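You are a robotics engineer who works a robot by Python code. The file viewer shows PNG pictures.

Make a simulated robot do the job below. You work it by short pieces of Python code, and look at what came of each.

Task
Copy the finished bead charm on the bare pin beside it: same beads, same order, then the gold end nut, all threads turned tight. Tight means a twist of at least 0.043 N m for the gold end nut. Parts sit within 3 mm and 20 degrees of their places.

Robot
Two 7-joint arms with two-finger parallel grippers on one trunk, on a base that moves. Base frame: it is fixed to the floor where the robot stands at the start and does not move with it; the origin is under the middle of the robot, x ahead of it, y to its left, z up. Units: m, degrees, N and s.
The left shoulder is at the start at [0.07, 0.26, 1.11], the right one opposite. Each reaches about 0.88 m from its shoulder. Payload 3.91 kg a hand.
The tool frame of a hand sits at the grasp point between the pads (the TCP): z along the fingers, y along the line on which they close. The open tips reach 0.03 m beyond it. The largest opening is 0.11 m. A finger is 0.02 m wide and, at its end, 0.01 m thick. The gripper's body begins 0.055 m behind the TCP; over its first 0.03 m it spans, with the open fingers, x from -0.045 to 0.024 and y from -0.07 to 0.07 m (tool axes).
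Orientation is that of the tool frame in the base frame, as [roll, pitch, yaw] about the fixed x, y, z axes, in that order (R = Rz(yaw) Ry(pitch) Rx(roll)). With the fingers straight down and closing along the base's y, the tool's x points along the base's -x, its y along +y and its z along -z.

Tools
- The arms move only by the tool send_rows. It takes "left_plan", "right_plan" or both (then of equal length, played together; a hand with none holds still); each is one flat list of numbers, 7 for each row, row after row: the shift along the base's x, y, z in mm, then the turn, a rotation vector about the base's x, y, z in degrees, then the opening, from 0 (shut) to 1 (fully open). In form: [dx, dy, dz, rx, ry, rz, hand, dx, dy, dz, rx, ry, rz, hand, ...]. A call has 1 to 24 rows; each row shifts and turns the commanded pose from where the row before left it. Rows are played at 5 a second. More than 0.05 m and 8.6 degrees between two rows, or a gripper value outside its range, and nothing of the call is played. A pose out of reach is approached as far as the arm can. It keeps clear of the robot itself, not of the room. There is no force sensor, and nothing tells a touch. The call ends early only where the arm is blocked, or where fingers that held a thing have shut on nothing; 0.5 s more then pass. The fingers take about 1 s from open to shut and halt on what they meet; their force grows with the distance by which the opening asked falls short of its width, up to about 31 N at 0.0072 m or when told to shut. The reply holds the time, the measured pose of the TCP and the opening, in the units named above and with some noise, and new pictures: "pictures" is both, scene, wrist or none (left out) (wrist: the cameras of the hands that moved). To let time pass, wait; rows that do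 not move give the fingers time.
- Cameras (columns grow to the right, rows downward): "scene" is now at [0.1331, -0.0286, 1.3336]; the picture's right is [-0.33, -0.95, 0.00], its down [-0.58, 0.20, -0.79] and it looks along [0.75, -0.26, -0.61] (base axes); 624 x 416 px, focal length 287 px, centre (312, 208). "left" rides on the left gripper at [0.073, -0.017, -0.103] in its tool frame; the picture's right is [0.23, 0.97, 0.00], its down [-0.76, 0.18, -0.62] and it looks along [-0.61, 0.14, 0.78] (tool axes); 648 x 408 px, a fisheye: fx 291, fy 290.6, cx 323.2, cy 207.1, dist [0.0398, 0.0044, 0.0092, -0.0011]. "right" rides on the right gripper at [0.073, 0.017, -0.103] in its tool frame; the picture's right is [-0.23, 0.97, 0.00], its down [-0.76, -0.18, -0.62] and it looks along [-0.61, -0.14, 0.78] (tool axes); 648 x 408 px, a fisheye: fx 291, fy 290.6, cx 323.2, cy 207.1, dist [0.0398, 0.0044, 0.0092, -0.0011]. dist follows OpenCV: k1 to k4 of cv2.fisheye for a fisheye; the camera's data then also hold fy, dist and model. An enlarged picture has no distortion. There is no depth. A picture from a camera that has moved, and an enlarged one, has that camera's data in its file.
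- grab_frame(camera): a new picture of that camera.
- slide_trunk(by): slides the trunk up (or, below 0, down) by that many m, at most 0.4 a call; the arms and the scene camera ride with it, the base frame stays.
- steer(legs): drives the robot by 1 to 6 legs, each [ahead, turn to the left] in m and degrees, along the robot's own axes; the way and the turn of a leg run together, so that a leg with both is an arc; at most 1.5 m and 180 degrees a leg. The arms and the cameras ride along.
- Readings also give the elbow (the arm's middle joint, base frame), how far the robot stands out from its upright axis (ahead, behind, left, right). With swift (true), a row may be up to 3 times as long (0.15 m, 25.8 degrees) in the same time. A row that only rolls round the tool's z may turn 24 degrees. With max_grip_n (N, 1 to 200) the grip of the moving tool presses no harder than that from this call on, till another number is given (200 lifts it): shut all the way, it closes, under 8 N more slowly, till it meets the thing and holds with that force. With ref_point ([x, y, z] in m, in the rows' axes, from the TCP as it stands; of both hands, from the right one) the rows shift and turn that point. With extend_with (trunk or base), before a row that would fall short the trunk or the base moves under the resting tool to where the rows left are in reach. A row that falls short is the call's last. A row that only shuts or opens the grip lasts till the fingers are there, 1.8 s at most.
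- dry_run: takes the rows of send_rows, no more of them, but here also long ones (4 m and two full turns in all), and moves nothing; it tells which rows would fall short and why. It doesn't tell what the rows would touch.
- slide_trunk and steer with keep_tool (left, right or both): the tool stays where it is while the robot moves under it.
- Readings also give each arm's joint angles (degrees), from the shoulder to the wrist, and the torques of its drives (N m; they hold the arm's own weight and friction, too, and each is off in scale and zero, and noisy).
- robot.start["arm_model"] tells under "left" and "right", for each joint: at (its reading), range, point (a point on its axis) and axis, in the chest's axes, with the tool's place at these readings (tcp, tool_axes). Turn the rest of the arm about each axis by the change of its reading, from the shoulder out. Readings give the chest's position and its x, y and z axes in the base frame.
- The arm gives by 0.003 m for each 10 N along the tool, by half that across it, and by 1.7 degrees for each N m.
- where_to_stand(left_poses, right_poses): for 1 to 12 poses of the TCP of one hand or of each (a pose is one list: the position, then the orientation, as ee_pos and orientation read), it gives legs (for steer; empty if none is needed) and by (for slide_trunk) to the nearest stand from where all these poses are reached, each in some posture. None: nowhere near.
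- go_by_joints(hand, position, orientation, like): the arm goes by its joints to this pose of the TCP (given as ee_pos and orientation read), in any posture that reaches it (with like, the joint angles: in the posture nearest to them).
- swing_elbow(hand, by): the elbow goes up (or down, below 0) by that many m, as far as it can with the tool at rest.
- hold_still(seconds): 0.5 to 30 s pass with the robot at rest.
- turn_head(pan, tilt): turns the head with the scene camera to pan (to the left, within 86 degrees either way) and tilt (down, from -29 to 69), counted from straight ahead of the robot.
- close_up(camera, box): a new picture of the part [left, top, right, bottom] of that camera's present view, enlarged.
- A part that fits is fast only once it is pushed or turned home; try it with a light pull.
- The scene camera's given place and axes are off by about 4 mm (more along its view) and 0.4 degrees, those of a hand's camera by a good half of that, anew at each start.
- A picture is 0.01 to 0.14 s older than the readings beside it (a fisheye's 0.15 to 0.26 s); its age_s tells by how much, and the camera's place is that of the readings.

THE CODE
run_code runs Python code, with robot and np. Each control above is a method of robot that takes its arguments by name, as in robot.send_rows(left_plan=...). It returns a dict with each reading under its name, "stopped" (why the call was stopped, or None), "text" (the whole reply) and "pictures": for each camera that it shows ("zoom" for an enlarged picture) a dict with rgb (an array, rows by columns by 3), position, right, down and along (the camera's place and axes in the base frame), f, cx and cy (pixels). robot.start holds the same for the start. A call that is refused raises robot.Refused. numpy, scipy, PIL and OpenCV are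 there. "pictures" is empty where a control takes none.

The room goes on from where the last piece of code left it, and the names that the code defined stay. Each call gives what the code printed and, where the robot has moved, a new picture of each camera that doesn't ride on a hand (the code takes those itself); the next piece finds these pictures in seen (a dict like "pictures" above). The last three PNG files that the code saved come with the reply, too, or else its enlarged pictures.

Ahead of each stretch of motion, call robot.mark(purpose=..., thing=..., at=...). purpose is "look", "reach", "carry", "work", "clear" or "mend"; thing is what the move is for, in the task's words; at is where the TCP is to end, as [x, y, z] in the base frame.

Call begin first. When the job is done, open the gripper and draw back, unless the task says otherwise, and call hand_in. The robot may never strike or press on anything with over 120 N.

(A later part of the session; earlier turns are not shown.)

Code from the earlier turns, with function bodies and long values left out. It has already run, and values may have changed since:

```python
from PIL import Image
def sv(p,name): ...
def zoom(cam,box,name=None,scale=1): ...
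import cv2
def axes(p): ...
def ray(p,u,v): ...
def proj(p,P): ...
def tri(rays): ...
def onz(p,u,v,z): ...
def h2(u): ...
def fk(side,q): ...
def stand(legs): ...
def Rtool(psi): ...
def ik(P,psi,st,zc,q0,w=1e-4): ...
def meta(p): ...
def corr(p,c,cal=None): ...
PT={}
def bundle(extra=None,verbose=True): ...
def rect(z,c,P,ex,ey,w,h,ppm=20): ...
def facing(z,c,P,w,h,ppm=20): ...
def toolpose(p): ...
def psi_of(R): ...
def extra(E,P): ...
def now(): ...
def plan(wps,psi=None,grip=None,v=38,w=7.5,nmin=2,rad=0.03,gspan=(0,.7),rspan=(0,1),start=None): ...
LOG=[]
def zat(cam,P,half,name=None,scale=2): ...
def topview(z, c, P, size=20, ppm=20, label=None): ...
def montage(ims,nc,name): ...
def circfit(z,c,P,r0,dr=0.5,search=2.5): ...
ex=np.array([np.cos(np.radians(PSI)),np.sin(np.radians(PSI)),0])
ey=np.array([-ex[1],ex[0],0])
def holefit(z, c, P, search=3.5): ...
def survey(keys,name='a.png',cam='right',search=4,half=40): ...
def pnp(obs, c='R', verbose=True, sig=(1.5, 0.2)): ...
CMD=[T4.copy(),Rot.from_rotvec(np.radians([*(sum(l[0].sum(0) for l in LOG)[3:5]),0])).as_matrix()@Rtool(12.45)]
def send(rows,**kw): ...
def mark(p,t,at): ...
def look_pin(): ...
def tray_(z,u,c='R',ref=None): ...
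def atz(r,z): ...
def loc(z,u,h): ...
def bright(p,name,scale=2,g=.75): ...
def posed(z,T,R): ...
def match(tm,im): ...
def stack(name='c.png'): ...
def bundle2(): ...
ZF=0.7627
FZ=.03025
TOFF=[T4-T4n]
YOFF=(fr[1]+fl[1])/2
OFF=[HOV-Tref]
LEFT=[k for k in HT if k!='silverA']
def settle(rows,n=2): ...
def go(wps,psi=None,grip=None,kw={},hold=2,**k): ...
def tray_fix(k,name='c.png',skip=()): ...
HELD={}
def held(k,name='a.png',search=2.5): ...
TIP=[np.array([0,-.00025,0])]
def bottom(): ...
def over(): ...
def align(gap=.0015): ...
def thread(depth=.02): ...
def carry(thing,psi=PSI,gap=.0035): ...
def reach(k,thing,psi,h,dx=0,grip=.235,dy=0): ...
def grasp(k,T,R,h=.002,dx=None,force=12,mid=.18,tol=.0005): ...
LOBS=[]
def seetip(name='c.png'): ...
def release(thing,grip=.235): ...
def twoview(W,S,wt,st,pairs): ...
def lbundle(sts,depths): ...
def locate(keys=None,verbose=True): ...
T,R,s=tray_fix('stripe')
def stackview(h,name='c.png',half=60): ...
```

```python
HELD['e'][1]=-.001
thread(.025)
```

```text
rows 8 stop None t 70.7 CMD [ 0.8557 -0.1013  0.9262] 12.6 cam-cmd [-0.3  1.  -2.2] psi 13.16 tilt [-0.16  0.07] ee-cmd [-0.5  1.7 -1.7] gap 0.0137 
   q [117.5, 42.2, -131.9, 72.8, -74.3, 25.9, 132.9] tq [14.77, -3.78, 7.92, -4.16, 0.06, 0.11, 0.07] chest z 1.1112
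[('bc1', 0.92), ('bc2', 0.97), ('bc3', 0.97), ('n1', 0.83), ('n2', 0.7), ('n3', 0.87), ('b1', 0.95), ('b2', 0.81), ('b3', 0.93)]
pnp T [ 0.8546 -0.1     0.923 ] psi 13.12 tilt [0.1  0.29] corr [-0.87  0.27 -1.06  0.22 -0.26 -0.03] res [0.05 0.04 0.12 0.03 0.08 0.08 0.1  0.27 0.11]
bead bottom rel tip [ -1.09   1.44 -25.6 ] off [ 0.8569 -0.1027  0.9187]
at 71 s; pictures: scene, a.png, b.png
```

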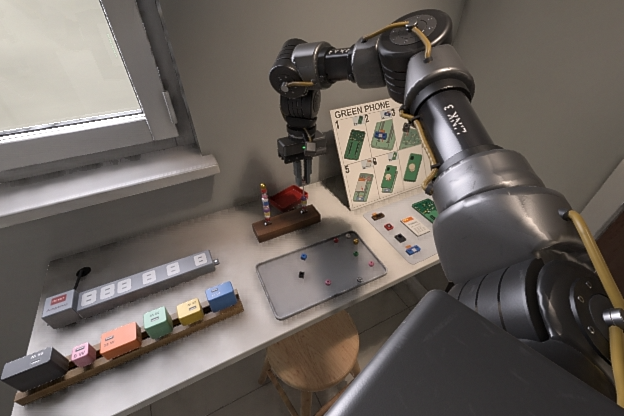

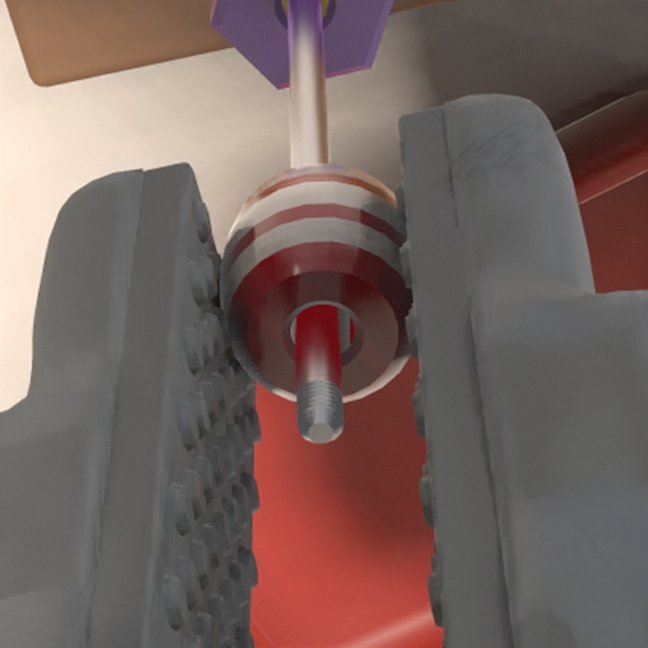

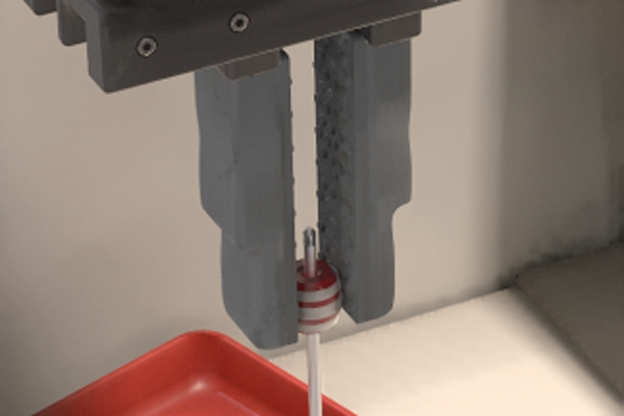

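```python
release('red and white striped bead',.215)
reach('blue','blue cube bead',48.2,.0028,grip=.215)
T,R,s=tray_fix('blue')
bright(zat('right',PT['blue'],70),'a.png',1)
```

```text
rows 1 stop None t 71.5 CMD [ 0.8557 -0.1013  0.9262] 12.6 cam-cmd [ 0.1  0.9 -2.6] psi 13.15 tilt [-0.2   0.06] ee-cmd [-0.1  1.6 -2.1] gap 0.0238 
   q [117.4, 42.2, -131.9, 72.7, -74.3, 25.9, 132.8] tq [14.95, -4.4, 7.89, -3.88, 0.04, 0.13, 0.08] chest z 1.1112
tip now [-0.18 -0.32  0.  ] 0.83
rows 12 stop None t 74.0 CMD [ 0.7109 -0.0669  0.7971] 48.2 cam-cmd [ 0.6  2.7 -2.8] psi 48.34 tilt [-0.05  0.02] ee-cmd [ 1.   3.1 -1.9] gap 0.0238 
   q [105.5, 49.4, -125.6, 109.8, -64.4, 1.7, 128.6] tq [13.17, -1.33, 9.17, -0.12, 0.1, 0.12, 0.06] chest z 1.1093
   whiteB [0.54 1.17] 0.59
   black [0.87 0.16] 0.55
   blue [0.65 0.25] 0.55
   redB [0.55 0.85] 0.71
pnp T [ 0.7106 -0.0646  0.7949] psi 48.26 tilt [-0.03 -0.03] corr [-0.95 -0.49  0.61 -0.05 -0.02 -0.08] res [0.05 0.03 0.04 0.02]
cmd-map [ 0.35 -2.25  2.18] bead in tool [ 0.18 -1.06 20.78] tips above floor 1.92
at 74 s; pictures: scene, b.png, c.png, a.png
```

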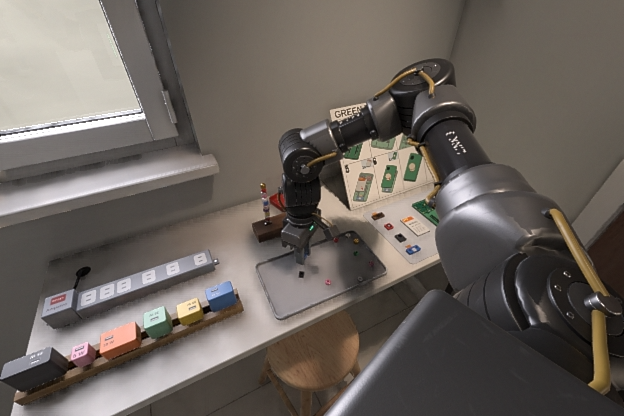

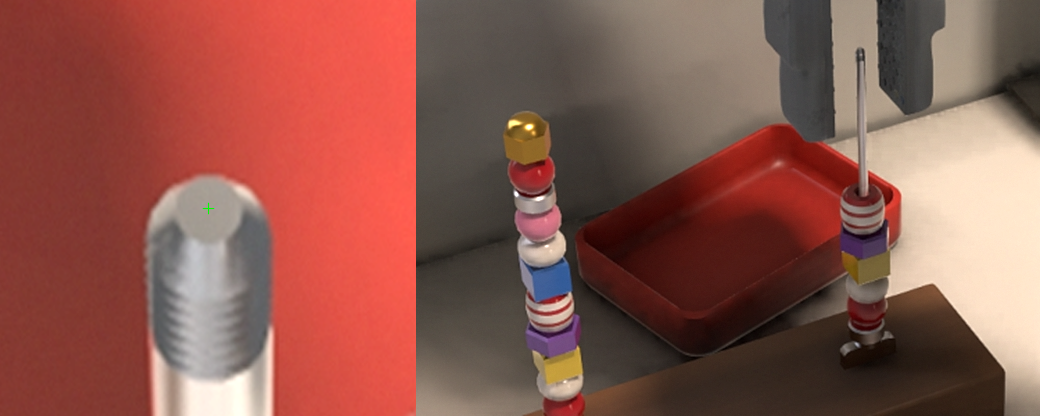

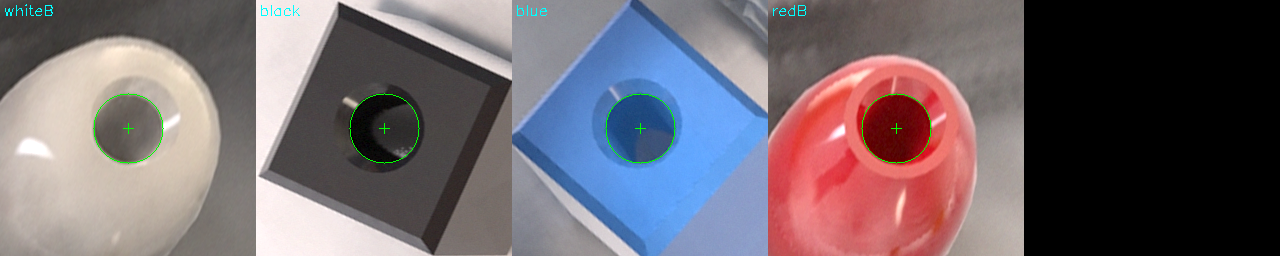

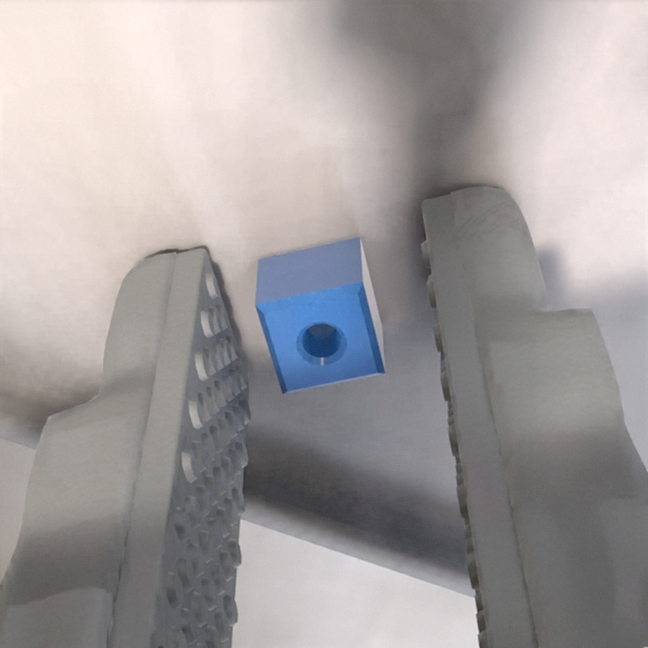

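```python
TIP[0]=np.array([-.0001,-.0002,0]); OFF[0]=np.array([.8561,-.1023,.9181])
grasp('blue',T,R,h=None,tol=.0012)
carry('blue cube bead')
```

```text
rows 1 stop None t 75.2 CMD [ 0.7109 -0.0669  0.7971] 48.2 cam-cmd [ 1.3  3.  -2.9] psi 48.36 tilt [0.01 0.  ] ee-cmd [ 1.4  2.2 -1.8] gap 0.0118 
   q [105.4, 49.4, -125.6, 109.7, -64.4, 1.7, 128.4] tq [12.54, -1.99, 8.9, -0.55, 0.08, 0.1, 0.08] chest z 1.1093
held hole in tool [-0.02 -0.11 20.78] moved [-0.2 -0.1  0. ] score 0.41
rows 13 stop None t 77.9 CMD [ 0.856  -0.1024  0.9538] 12.6 cam-cmd [ 0.6  2.2 -1.5] psi 12.91 tilt [0.07 0.11] ee-cmd [ 0.3  1.  -1.2] gap 0.0118 
   q [121.1, 40.7, -134.8, 71.9, -75.1, 29.1, 132.2] tq [15.21, -4.11, 7.81, -3.95, 0.1, 0.04, 0.1] chest z 1.1102
held hole in tool [ 0.   -0.07 20.78] moved [0.02 0.04 0.  ] score 0.44
[('bc1', 0.94), ('bc2', 0.98), ('bc3', 0.98), ('n1', 0.95), ('n2', 0.92), ('n3', 0.95), ('b1', 0.94), ('b2', 0.95), ('b3', 0.95)]
pnp T [ 0.8576 -0.0992  0.9521] psi 12.87 tilt [0.17 0.23] corr [ 0.98  0.96 -0.17  0.13 -0.1  -0.04] res [0.04 0.05 0.09 0.03 0.12 0.04 0.09 0.17 0.03]
bead bottom rel tip [1.05 1.13 3.33] off [ 0.8551 -0.1033  0.9183]
at 78 s; pictures: scene, a.png, b.png
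```

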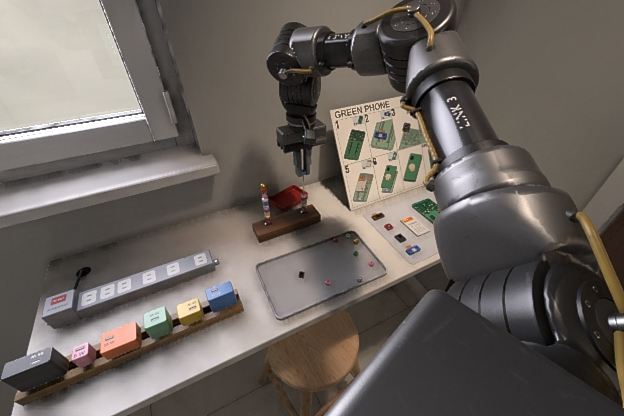

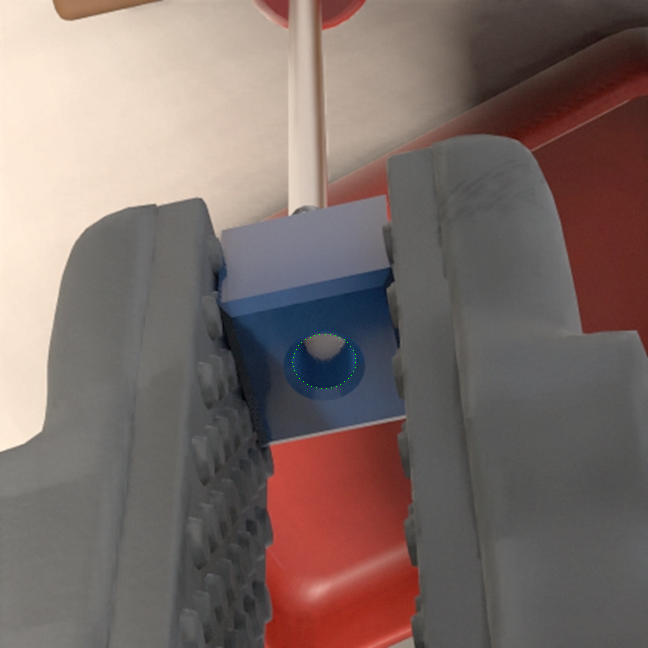

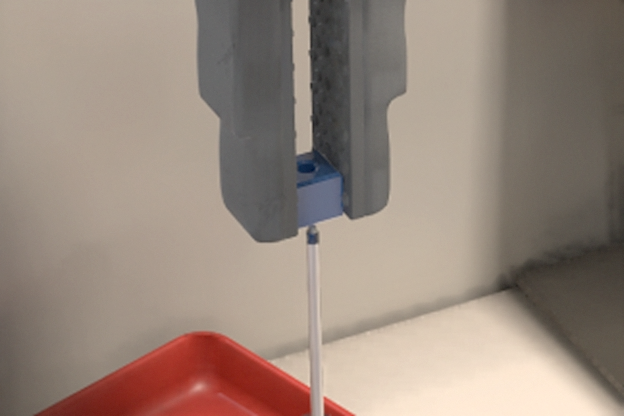

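```python
HELD['e'][:2]*=.58
thread(.035)
```

```text
rows 9 stop None t 79.8 CMD [ 0.8553 -0.1031  0.9154] 12.6 cam-cmd [ 0.2  3.6 -1.1] psi 12.91 tilt [0.05 0.06] ee-cmd [ 0.8  1.7 -0.3] gap 0.0118 
   q [117.1, 42.4, -133.2, 73.8, -72.1, 25.5, 134.3] tq [15.02, -4.3, 7.76, -3.89, 0.08, 0.13, 0.12] chest z 1.1102
[('bc1', 0.91), ('bc2', 0.98), ('bc3', 0.98), ('n1', 0.73), ('n2', 0.68), ('n3', 0.83), ('b1', 0.95), ('b2', 0.76), ('b3', 0.92)]
pnp T [ 0.855  -0.0985  0.9148] psi 12.96 tilt [0.37 0.34] corr [-0.52  0.91  0.43  0.28 -0.32  0.05] res [0.08 0.01 0.12 0.04 0.1  0.15 0.1  0.31 0.17]
bead bottom rel tip [ -0.95   0.48 -34.4 ] off [ 0.8566 -0.1032  0.9177]
at 80 s; pictures: scene, a.png, b.png
```

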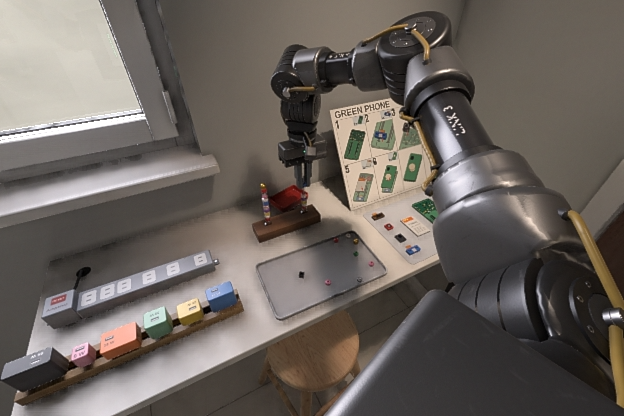

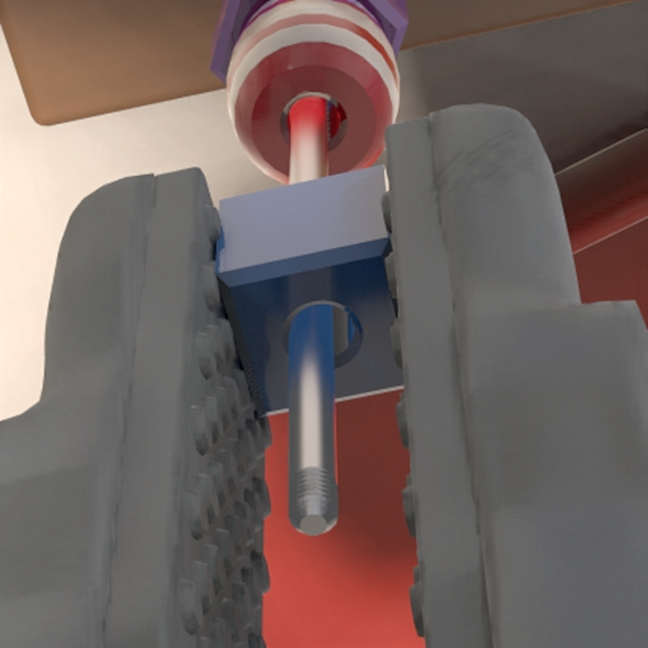

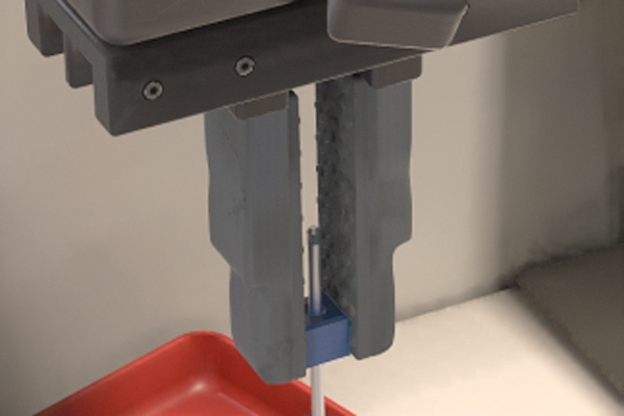

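```python
release('blue cube bead',.215)
TOFF[0]=np.array([0.0003,-.0016,.0013])
reach('whiteB','white bead',11,.016,dx=-.0045,grip=.18)
T,R,s=tray_fix('whiteB')
def trayview(P,T,R,name,size=70,ppm=14,half=90,fing=None):
    z=posed(zat('right',P,half),T,R); im=rect(z,'R',P,-ey,-ex,size,size,ppm).astype(float); im=np.clip(255*(im/np.percentile(im,99.5))**.7,0,255).astype(np.uint8).copy()
    if fing:
        C,psi,g=fing
        for sg in(1,-1):
            q=[np.array(C)+Rtool(psi)@[a,sg*b,0]-P for a,b in((.01,g/2),(.01,g/2+.01),(-.01,g/2+.01),(-.01,g/2))]
            cv2.polylines(im,[np.int32([[(size/2-v@ey*1000)*ppm,(size/2-v@ex*1000)*ppm] for v in q])],True,(0,255,0),1)
    Image.fromarray(im).save(name); return z
zW=trayview(np.r_[PT['whiteB'][:2],.770]-ex*.008,T,R,'a.png',fing=(PT['whiteB']-ex*.0045,11,.02))
bright(zat('scene',PT['whiteB'],18),'c.png',2)
```

```text
rows 1 stop None t 80.4 CMD [ 0.8553 -0.1031  0.9154] 12.6 cam-cmd [ 0.4  3.7 -1.3] psi 12.92 tilt [0.04 0.06] ee-cmd [ 1.   1.8 -0.6] gap 0.0238 
   q [117.1, 42.3, -133.2, 73.7, -72.1, 25.6, 134.2] tq [14.82, -4.28, 7.87, -4.04, 0.06, 0.1, 0.1] chest z 1.1102
tip now [ 0.01 -0.36  0.  ] 0.81
rows 11 stop None t 82.9 CMD [ 0.7491 -0.2031  0.8103] 11.0 cam-cmd [-0.8  1.9 -3. ] psi 11.44 tilt [-0.06 -0.28] ee-cmd [-1.3  3.1 -2. ] gap 0.0208 
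   q [111.3, 66.7, -129.0, 103.3, -69.7, 3.7, 142.2] tq [9.93, -4.57, 9.16, -0.98, 0.13, 0.07, 0.08] chest z 1.1107
   whiteB [ 0.83 -0.67] 0.44
   black [ 1.23 -1.72] 0.55
   redB [ 0.83 -0.96] 0.57
   green [ 1.28 -0.73] 0.73
pnp T [ 0.7469 -0.2005  0.8081] psi 11.38 tilt [-0.05 -0.27] corr [-1.33  0.68  0.83  0.01 -0.01 -0.06] res [0.01 0.02 0.04 0.06]
cmd-map [ 2.17 -2.63  2.19] bead in tool [-6.2  -1.24 37.01] tips above floor 15.11
at 83 s; pictures: scene, b.png, a.png, c.png
```

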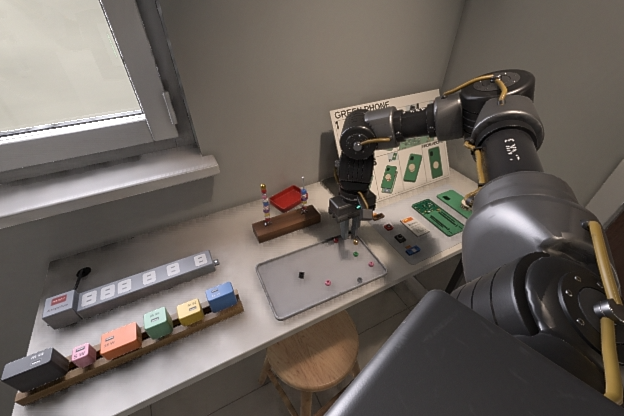

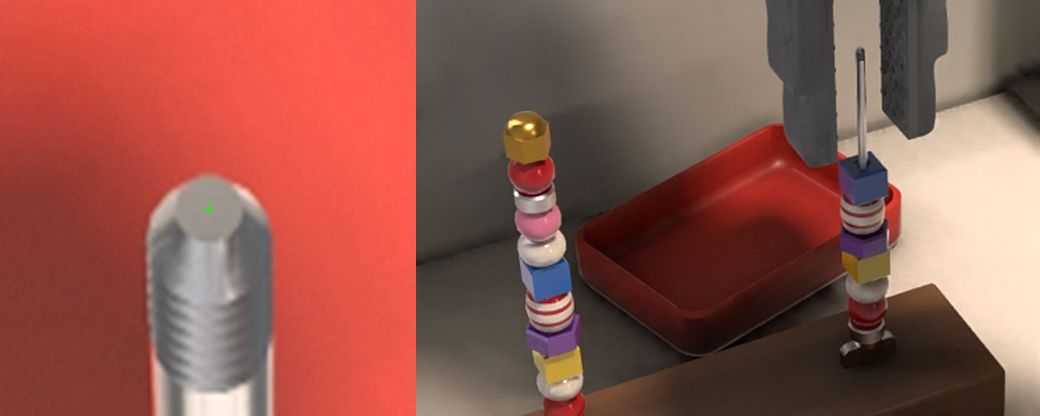

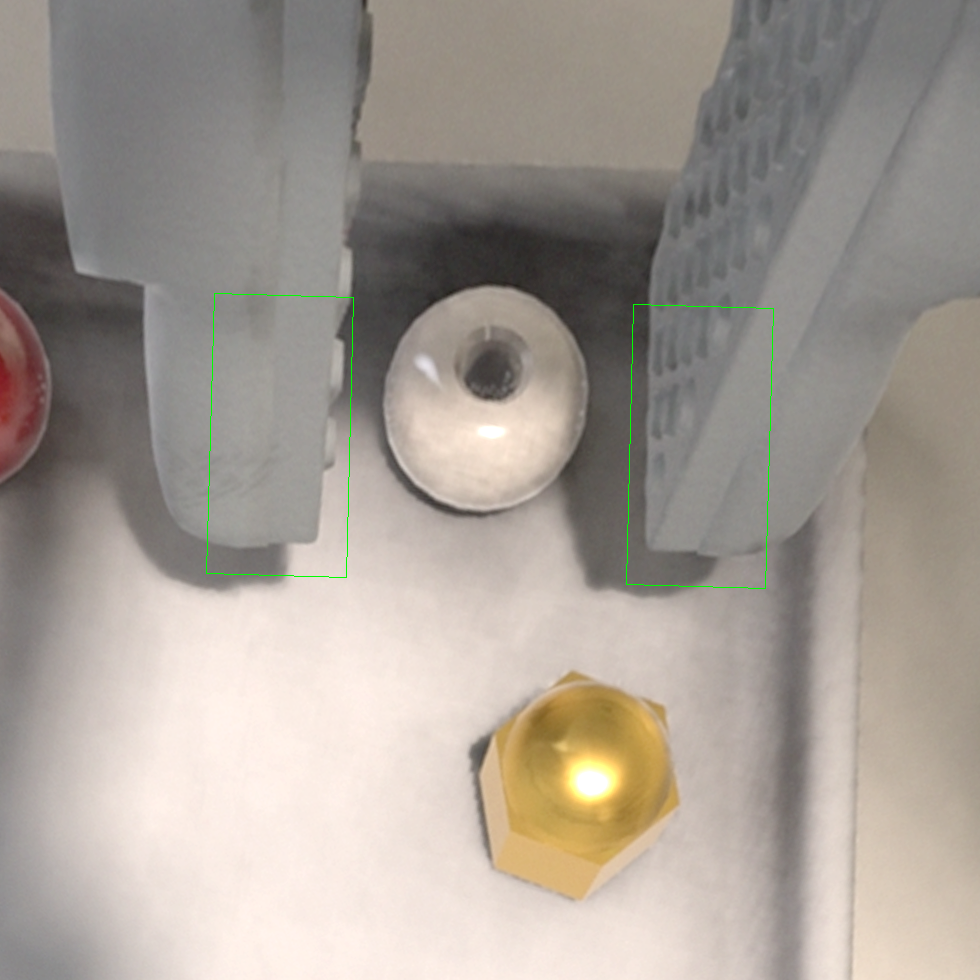

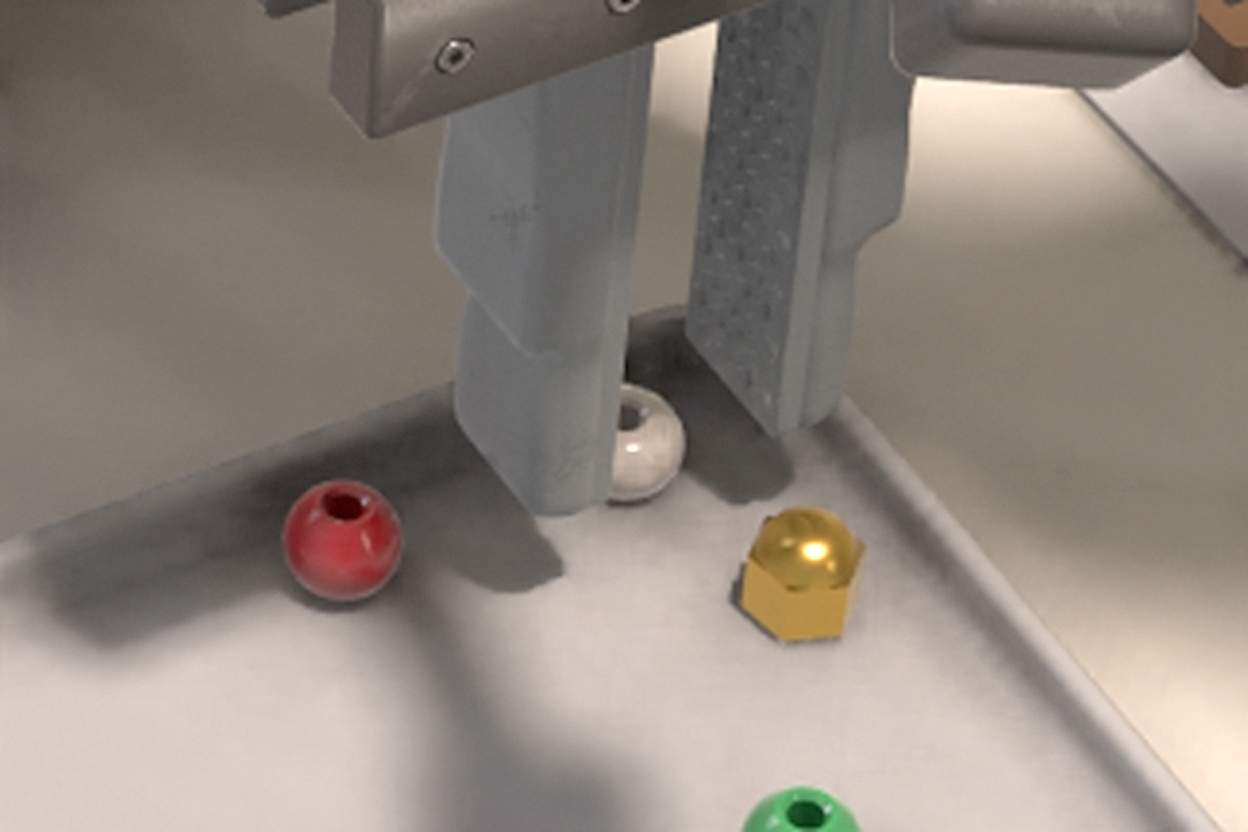

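```python
Pc=np.r_[PT['whiteB'][:2],.770]-ex*.008
def unrect(u,P=Pc,size=70,ppm=14): return P-ey*(u[0]/ppm-size/2)*1e-3-ex*(u[1]/ppm-size/2)*1e-3
o=corr(zW,'R')['position']
bot=[atz((o,unrect(u)-o),ZF) for u in((582,899),(495,864),(480,771))]
for b,u in zip(bot,((603,866),(511,830),(496,733))): print(tri([(b,np.array([0,0,1.])),(o,(unrect(u)-o)/np.linalg.norm(unrect(u)-o))]))
top=np.array([atz((o,unrect(u)-o),ZF+.009) for u in((573,670),(664,707),(679,803),(603,866),(511,830),(496,733))]);NUT=top.mean(0)
print(NUT,np.linalg.norm(top-NUT,axis=1)*1000,np.degrees(np.arctan2(*(top-NUT)[:,1::-1].T))%60)
def lower(k,T,R,h,dx=0,dy=0,grip=None):
    b=R.T@(PT[k]-T); d=R@[b[0]-dx,b[1]-YOFF-dy,0]; d[2]=ZF+FZ+h-T[2]
    go([CMD[0]+np.r_[d[:2],d[2]*.35],CMD[0]+d],v=8,grip=grip)
    T,R,s=tray_fix(k); bright(zat('right',PT[k],70),'a.png',1); return T,R
T,R=lower('whiteB',T,R,.002,dx=-.0048,dy=-.0003)
```

```text
(array([ 0.7207, -0.216 ,  0.7707]), [3.448727026438387e-05, 3.4487270264331616e-05])
(array([ 0.7218, -0.2091,  0.7705]), [4.963759425188114e-05, 4.963759425180861e-05])
(array([ 0.7284, -0.2065,  0.7703]), [9.246125692098885e-05, 9.246125692103856e-05])
[ 0.7268 -0.2134  0.7717] [7.0028 6.9013 6.8966 6.9867 6.9491 6.927 ] [21.0975 21.3055 21.7238 21.5075 21.4869 21.6114]
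rows 4 stop None t 83.8 CMD [ 0.7506 -0.2038  0.7971] 11.0 cam-cmd [-0.3  3.5 -0.8] psi 11.41 tilt [-0.21 -0.33] ee-cmd [ 0.1  2.7 -1.3] gap 0.0208 
   q [109.2, 66.4, -129.1, 102.1, -67.9, 3.1, 141.4] tq [10.67, -3.61, 9.25, -0.24, 0.04, 0.07, 0.11] chest z 1.1107
   whiteB [1.45 1.28] 0.4
   redB [1.33 1.47] 0.56
   green [0.88 1.24] 0.73
pnp T [ 0.7495 -0.2015  0.7955] psi 11.44 tilt [-0.22 -0.34] corr [-0.8  -1.18 -0.87 -0.02  0.    0.02] res [0.02 0.01]
cmd-map [ 1.07 -2.29  1.67] bead in tool [-3.84  0.2  24.41] tips above floor 2.52
at 84 s; pictures: scene, c.png, a.png
```

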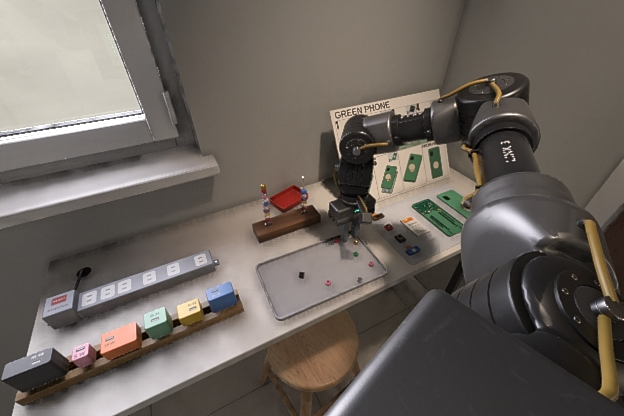

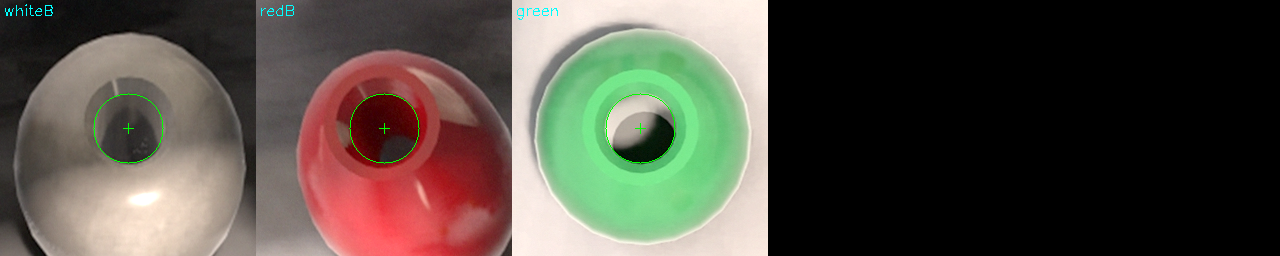

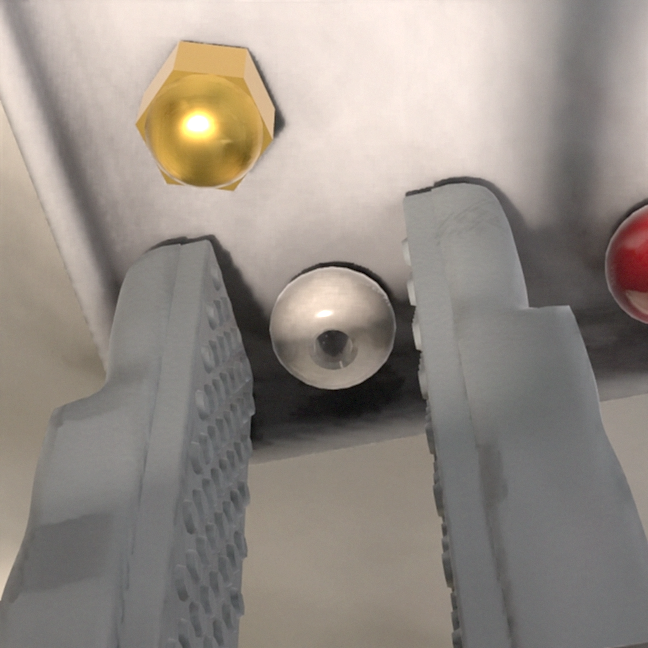

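```python
NUT=np.array([atz((o,unrect(u)-o),ZF+.008) for u in((573,670),(664,707),(679,803),(603,866),(511,830),(496,733))]).mean(0); PT['nut']=NUT; print(NUT)
def tray_fix(k,name='c.png',skip=()):
    s=survey([q for q in LEFT if q not in skip],name,search=5)
    T,R=pnp([(z,u,PT[q]) for q,(z,u,sc) in s.items() if sc>.3])
    print('cmd-map',((CMD[0]-T)*1000).round(2),'bead in tool',(R.T@(PT[k]-T)*1000).round(2),'tips above floor',round((T[2]-FZ-ZF)*1000,2))
    return T,R,s
T,R,s=tray_fix('whiteB',None)
grasp('whiteB',T,R,h=.0018,mid=.18)
carry('white bead')
```

```text
[ 0.7272 -0.2135  0.7707]
   whiteB [1.46 1.28] 0.4
   redB [1.34 1.46] 0.59
   green [0.88 1.24] 0.73
pnp T [ 0.7495 -0.2015  0.7954] psi 11.40 tilt [-0.23 -0.32] corr [-0.82 -1.22 -0.92  0.    0.02 -0.01] res [0.07 0.05 0.03]
cmd-map [ 1.09 -2.24  1.73] bead in tool [-3.87  0.23 24.35] tips above floor 2.46
rows 3 stop None t 85.3 CMD [ 0.7506 -0.2035  0.7965] 11.0 cam-cmd [ 0.4  2.4 -1.9] psi 11.51 tilt [-0.11 -0.21] ee-cmd [-0.5  1.5 -1.9] gap 0.0133 
   q [109.1, 66.4, -129.1, 101.9, -67.8, 3.1, 141.3] tq [10.01, -4.42, 9.14, -0.71, 0.04, 0.08, 0.09] chest z 1.1107
   redB [1.19 0.58] 0.6
   green [1.22 0.45] 0.76
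pnp T [ 0.7497 -0.2017  0.7945] psi 11.46 tilt [-0.11 -0.21] corr [-1.19 -0.53 -0.1  -0.    0.   -0.05] res [0.03 0.03]
cmd-map [ 0.82 -1.86  2.01] bead in tool [-3.62  0.38 23.42] tips above floor 1.52
held hole in tool [-3.92 -0.04 23.42] moved [-0.3  -0.03  0.  ] score 0.4
rows 13 stop None t 88.0 CMD [ 0.8522 -0.1033  0.9534] 12.6 cam-cmd [2.2 1.6 0.1] psi 12.94 tilt [ 0.22 -0.23] ee-cmd [1.3 1.1 0.6] gap 0.0133 
   q [120.2, 41.8, -131.1, 72.1, -78.1, 26.8, 131.4] tq [15.23, -3.96, 8.08, -3.62, 0.04, 0.09, 0.12] chest z 1.1092
held hole in tool [-3.87 -0.03 23.42] moved [0.05 0.01 0.  ] score 0.27
[('bc1', 0.93), ('bc2', 0.99), ('bc3', 0.97), ('n1', 0.93), ('n2', 0.89), ('n3', 0.96), ('b1', 0.94), ('b2', 0.93), ('b3', 0.95)]
pnp T [ 0.8555 -0.1011  0.9555] psi 12.93 tilt [ 0.39 -0.03] corr [ 1.17  0.65  2.06  0.19 -0.17 -0.01] res [0.07 0.03 0.11 0.03 0.13 0.08 0.17 0.02 0.09]
bead bottom rel tip [1.33 0.65 5.59] off [ 0.8549 -0.1029  0.916 ]
at 88 s; pictures: scene, a.png, b.png
```

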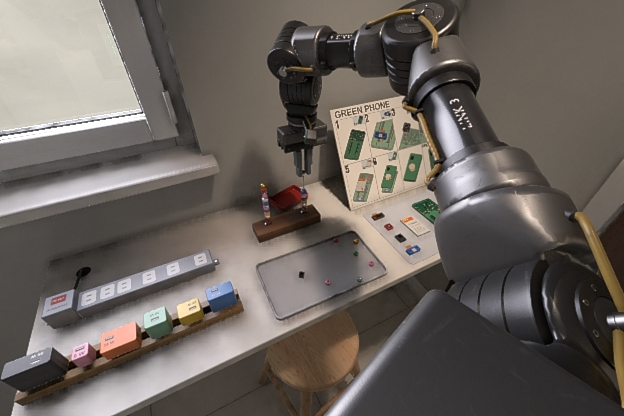

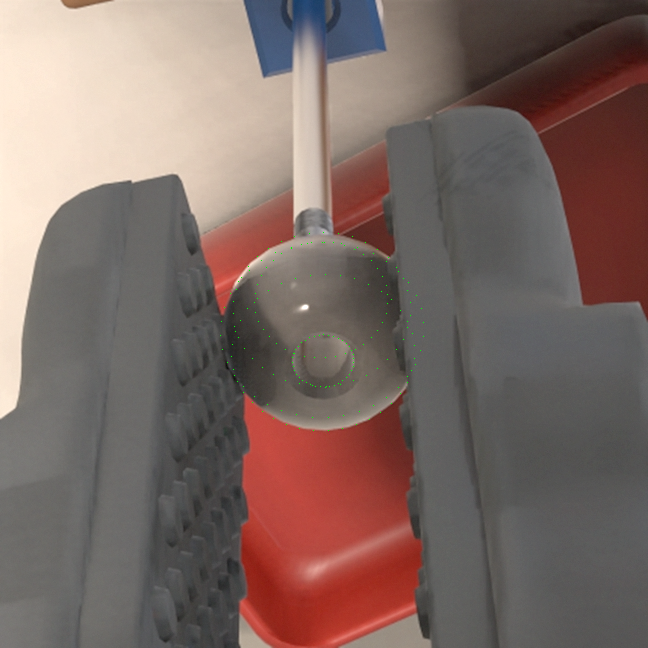

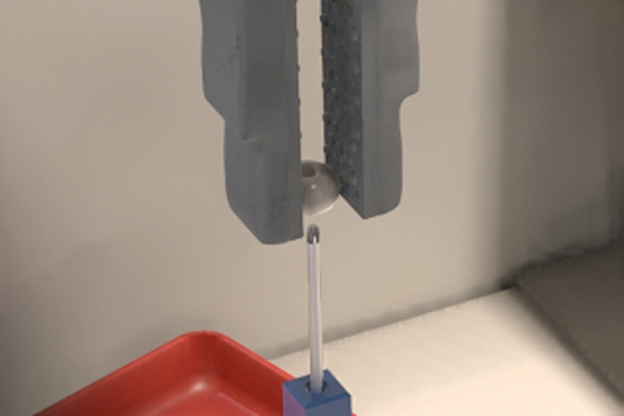

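```python
HELD['e'][:2]*=.55
thread(.022)
```

```text
rows 8 stop None t 89.7 CMD [ 0.8514 -0.1037  0.9258] 12.6 cam-cmd [ 1.4  2.5 -1.7] psi 13.04 tilt [ 0.2 -0.2] ee-cmd [ 2.2  1.9 -0.9] gap 0.0133 
   q [117.1, 43.2, -129.9, 73.8, -75.7, 24.1, 133.2] tq [15.27, -3.86, 7.94, -3.45, 0.08, 0.09, 0.1] chest z 1.1092
[('bc1', 0.9), ('bc2', 0.97), ('bc3', 0.97), ('n1', 0.77), ('n2', 0.69), ('n3', 0.9), ('b1', 0.94), ('b2', 0.81), ('b3', 0.93)]
pnp T [ 0.8536 -0.1005  0.9241] psi 12.94 tilt [0.42 0.08] corr [ 0.76  0.69 -0.08  0.29 -0.23 -0.1 ] res [0.09 0.06 0.16 0.05 0.09 0.12 0.12 0.22 0.12]
bead bottom rel tip [  0.21   0.41 -24.13] off [ 0.8553 -0.103   0.9182]
at 90 s; pictures: scene, a.png, b.png
```

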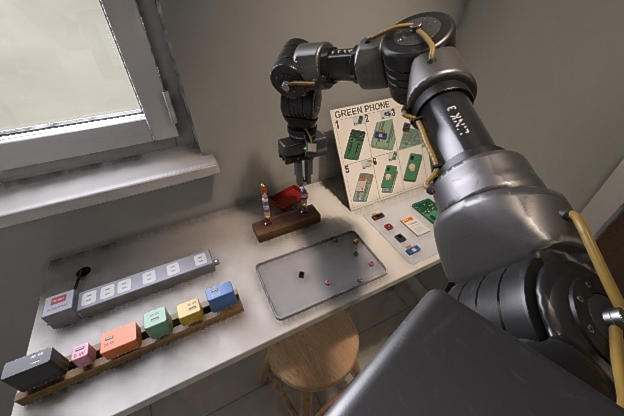

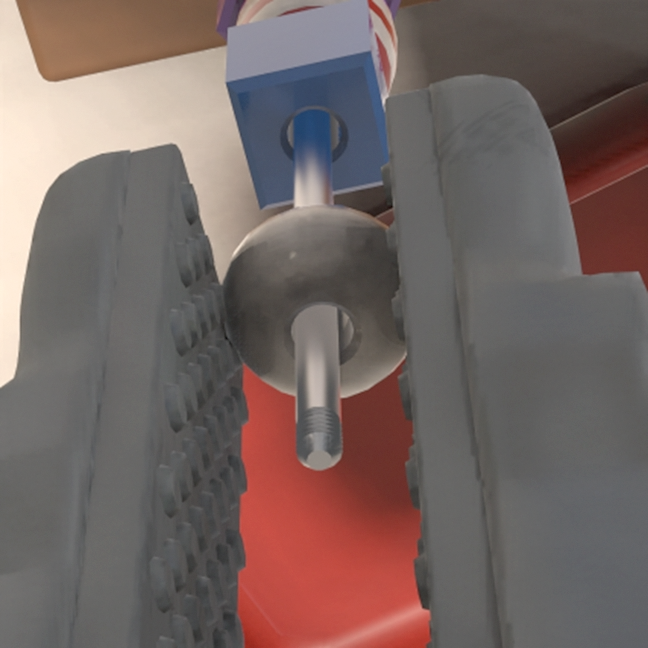

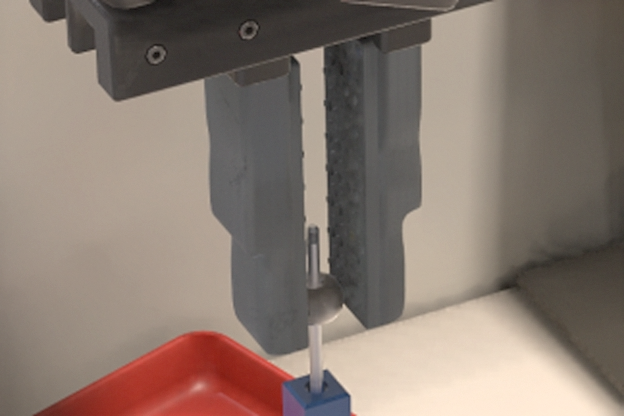

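```python
release('white bead',.225)
TOFF[0]=np.array([0.0006,-.0019,.0016])
reach('pinkball','pink ball bead',85,.003,grip=.225)
T,R,s=tray_fix('pinkball')
bright(zat('right',PT['pinkball'],70),'a.png',1)
```

```text
rows 1 stop None t 90.5 CMD [ 0.8514 -0.1037  0.9258] 12.6 cam-cmd [ 1.6  2.5 -2. ] psi 13.04 tilt [ 0.17 -0.2 ] ee-cmd [ 2.5  1.8 -1.2] gap 0.0245 
   q [117.0, 43.1, -129.9, 73.7, -75.7, 24.2, 133.1] tq [14.65, -4.44, 7.94, -3.75, 0.05, 0.09, 0.08] chest z 1.1092
tip now [-0.13 -0.34  0.  ] 0.83
rows 16 stop None t 93.8 CMD [ 0.6471 -0.2241  0.7976] 85.0 cam-cmd [-0.9  3.  -1.9] psi 85.21 tilt [ 0.02 -0.11] ee-cmd [-0.8  3.4 -1.4] gap 0.0245 
   q [112.8, 77.9, -129.3, 125.6, -73.6, -5.9, 79.3] tq [7.23, -4.3, 8.52, 1.37, 0.01, 0.13, 0.12] chest z 1.1095
   silverB [-0.61  0.98] 0.27
   pinkflat [-3.04  3.54] 0.03
   black [-4.85 -3.47] 0.05
   redB [-4.66 -1.95] 0.1
   green [-5.    4.73] 0.07
   pinkball [-0.05  0.85] 0.46
pnp T [ 0.6463 -0.2217  0.7953] psi 85.21 tilt [ 0.02 -0.12] corr [ 0.11 -0.64 -0.35 -0.   -0.   -0.  ] res [0.01]
cmd-map [ 0.82 -2.4   2.23] bead in tool [ 0.44 -0.25 21.17] tips above floor 2.37
at 94 s; pictures: scene, b.png, c.png, a.png
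```

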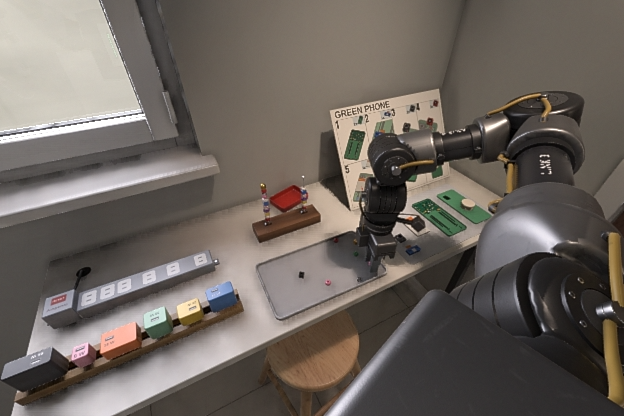

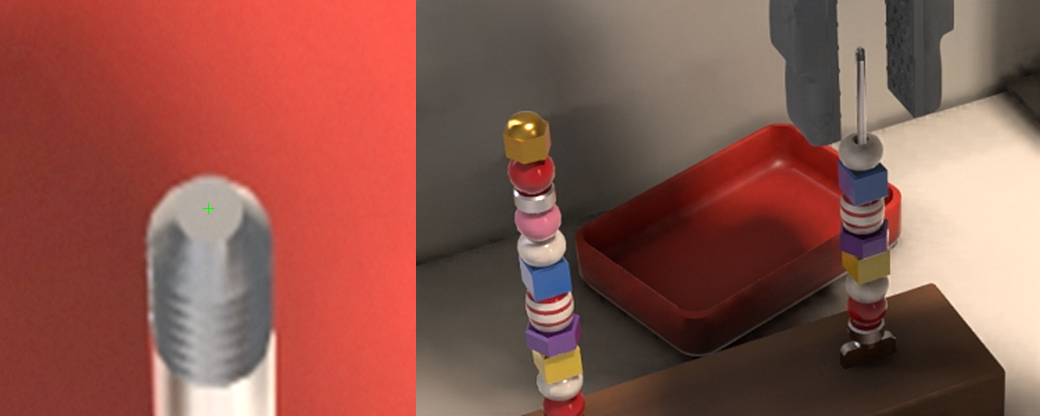

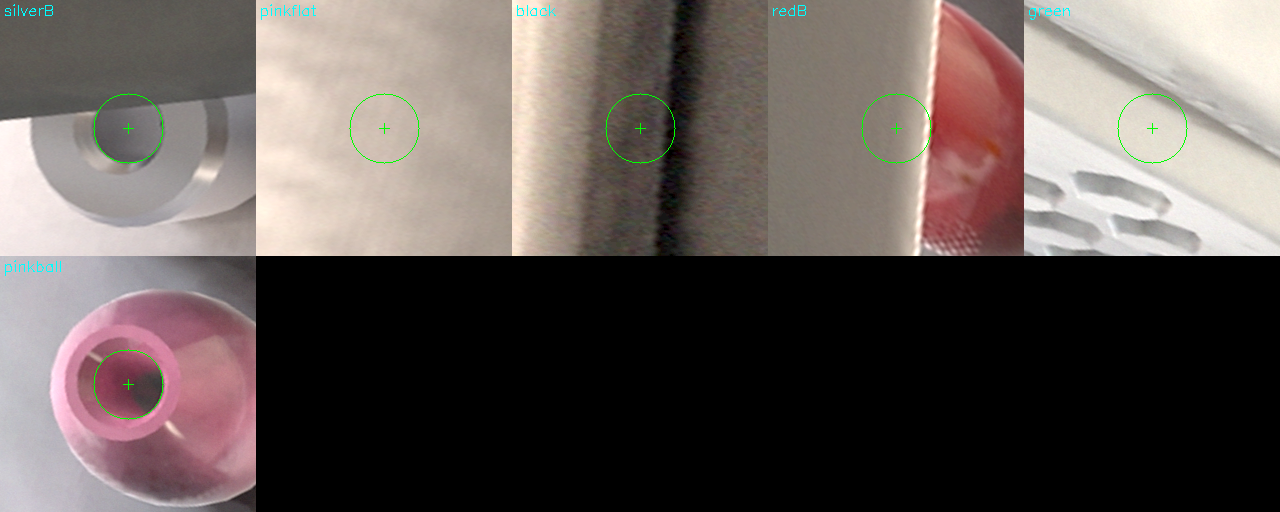

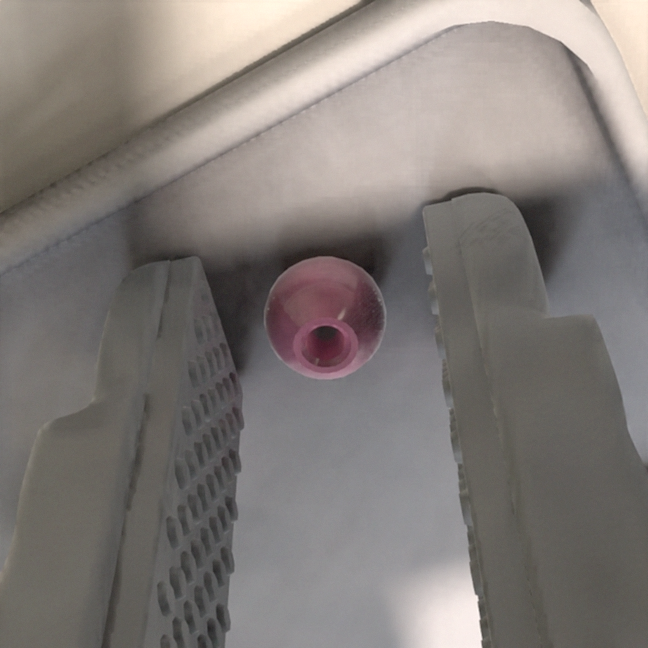

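```python
OFF[0]=np.array([.8557,-.1026,.9178])
grasp('pinkball',T,R,h=None)
carry('pink ball bead')
def scenecheck(name='b.png'):
    rec,Tl,Rl,_=LOBS[-1]; S=zat('scene',PT['tip']+[0,0,.005],18); C=PT['tip']+[0,0,.006]
    im=facing(S,'S',C,40,36,25).astype(float); im=np.clip(255*(im/np.percentile(im,99.5))**.7,0,255).astype(np.uint8).copy()
    d=C-corr(S,'S')['position']; d/=np.linalg.norm(d); rr=np.cross(d,[0,0,1]);rr/=np.linalg.norm(rr); dn=np.cross(d,rr)
    g=LOG[-1][1]['right_finger_gap']/2+.0009
    for n,P in (('tip',TIP[0]),('hole',Tl+Rl@HELD['b']),('fr',Tl+Rl@[.00955,-g,FZ]),('fl',Tl+Rl@[.00955,g,FZ])):
        v=(P-[0,0,.006])*25000; u=(int(500+v@rr),int(450+v@dn)); cv2.drawMarker(im,u,(0,255,0),cv2.MARKER_CROSS,12,1); print(n,u)
    Image.fromarray(im).save(name)
scenecheck()
```

```text
rows 1 stop None t 95.3 CMD [ 0.6471 -0.2241  0.7976] 85.0 cam-cmd [-1.   2.8 -2.3] psi 85.22 tilt [-0.05 -0.09] ee-cmd [-0.9  3.2 -1.8] gap 0.0136 
   q [112.7, 77.9, -129.3, 125.5, -73.5, -5.9, 79.2] tq [7.45, -5.06, 9.15, 0.78, -0.01, 0.13, 0.07] chest z 1.1095
held hole in tool [-0.   -0.57 21.17] moved [-0.44 -0.56  0.  ] score 0.64
rows 16 stop None t 99.0 CMD [ 0.8555 -0.1022  0.9539] 12.6 cam-cmd [-0.7  1.2 -1.3] psi 12.87 tilt [-0.09 -0.1 ] ee-cmd [-1.2  0.3 -0.7] gap 0.0134 
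   q [120.5, 41.1, -132.5, 71.5, -77.2, 28.1, 131.4] tq [15.3, -4.24, 7.97, -3.87, 0.05, 0.08, 0.09] chest z 1.1105
held hole in tool [ 0.04 -0.52 21.17] moved [0.04 0.05 0.  ] score 0.3
[('bc1', 0.94), ('bc2', 0.98), ('bc3', 0.97), ('n1', 0.95), ('n2', 0.93), ('n3', 0.95), ('b1', 0.94), ('b2', 0.95), ('b3', 0.96)]
pnp T [ 0.8549 -0.1001  0.953 ] psi 12.93 tilt [0.07 0.01] corr [ 0.1   1.04  0.41  0.11 -0.17  0.06] res [0.04 0.01 0.11 0.03 0.13 0.04 0.13 0.07 0.04]
bead bottom rel tip [0.1  1.09 3.91] off [ 0.8556 -0.1036  0.9174]
tip (505, 576)
hole (478, 257)
fr (740, 523)
fl (397, 612)
at 99 s; pictures: scene, a.png, b.png
```

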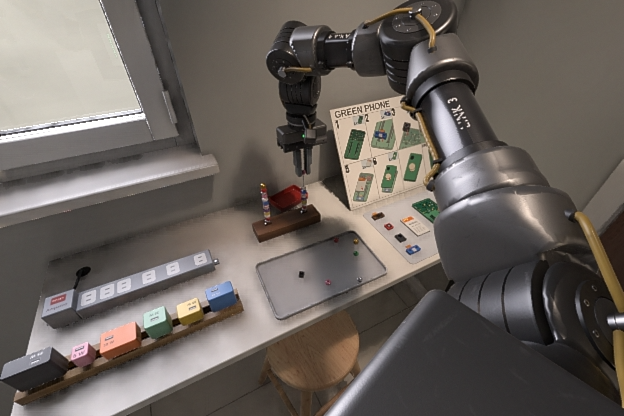

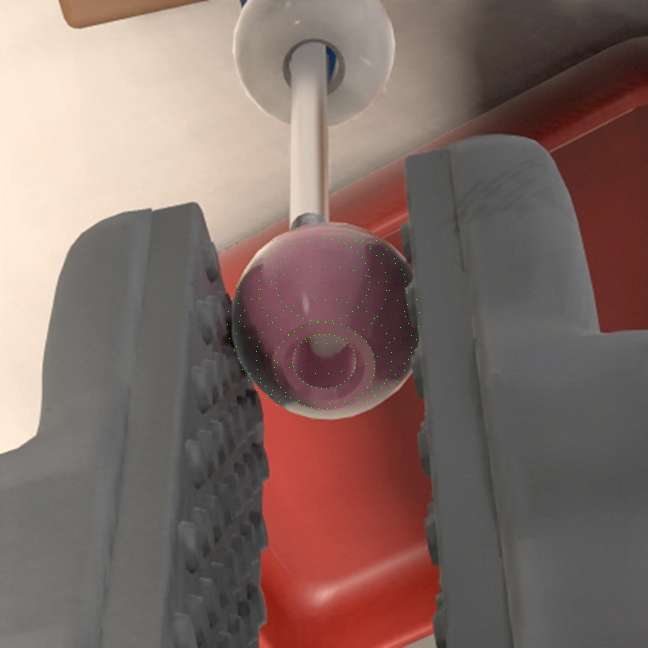

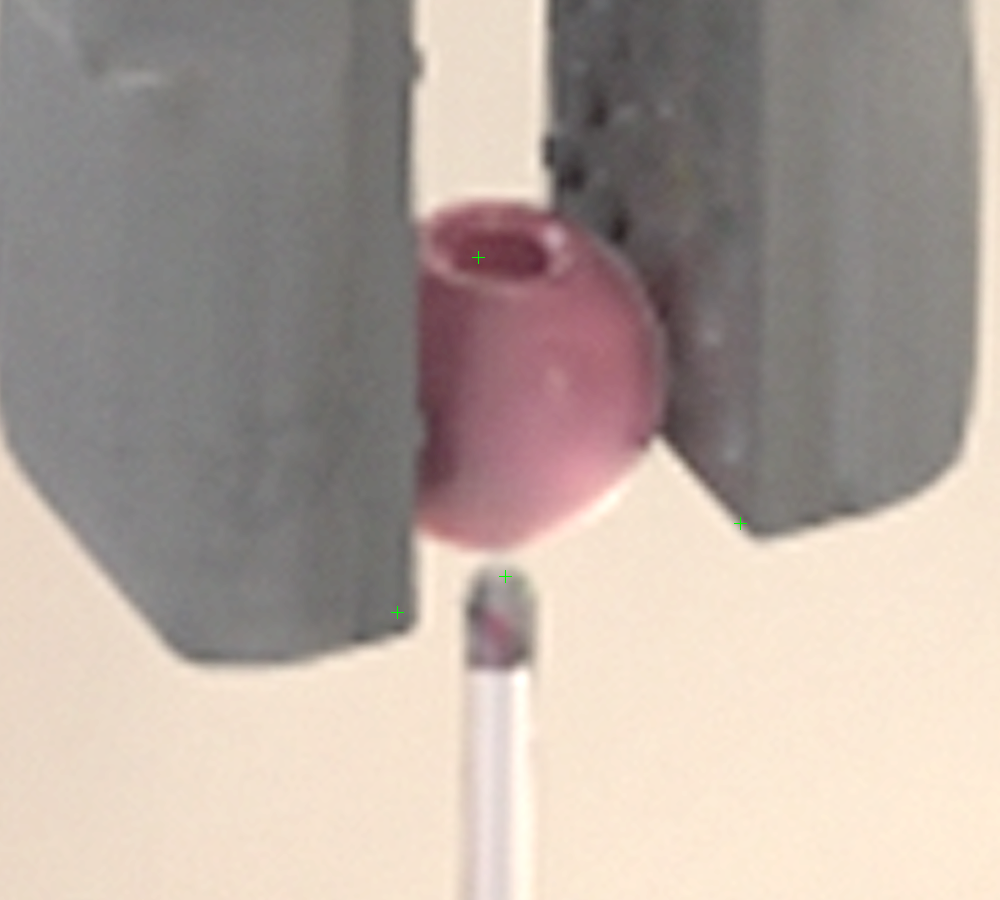

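```python
robot.hold_still(seconds=0.5)
held('pinkball'); over(); scenecheck()
```

```text
held hole in tool [ 0.01 -0.51 21.17] moved [-0.03  0.01  0.  ] score 0.29
[('bc1', 0.94), ('bc2', 0.98), ('bc3', 0.98), ('n1', 0.94), ('n2', 0.91), ('n3', 0.96), ('b1', 0.94), ('b2', 0.95), ('b3', 0.96)]
pnp T [ 0.8539 -0.1004  0.9531] psi 12.93 tilt [0.07 0.04] corr [-0.95  0.54  0.32  0.14 -0.17  0.05] res [0.06 0.02 0.11 0.03 0.12 0.05 0.09 0.12 0.04]
bead bottom rel tip [-0.93  0.62  3.82] off [ 0.8566 -0.1031  0.9175]
tip (505, 576)
hole (495, 271)
fr (757, 538)
fl (414, 627)
at 100 s; pictures: scene, a.png, b.png
```

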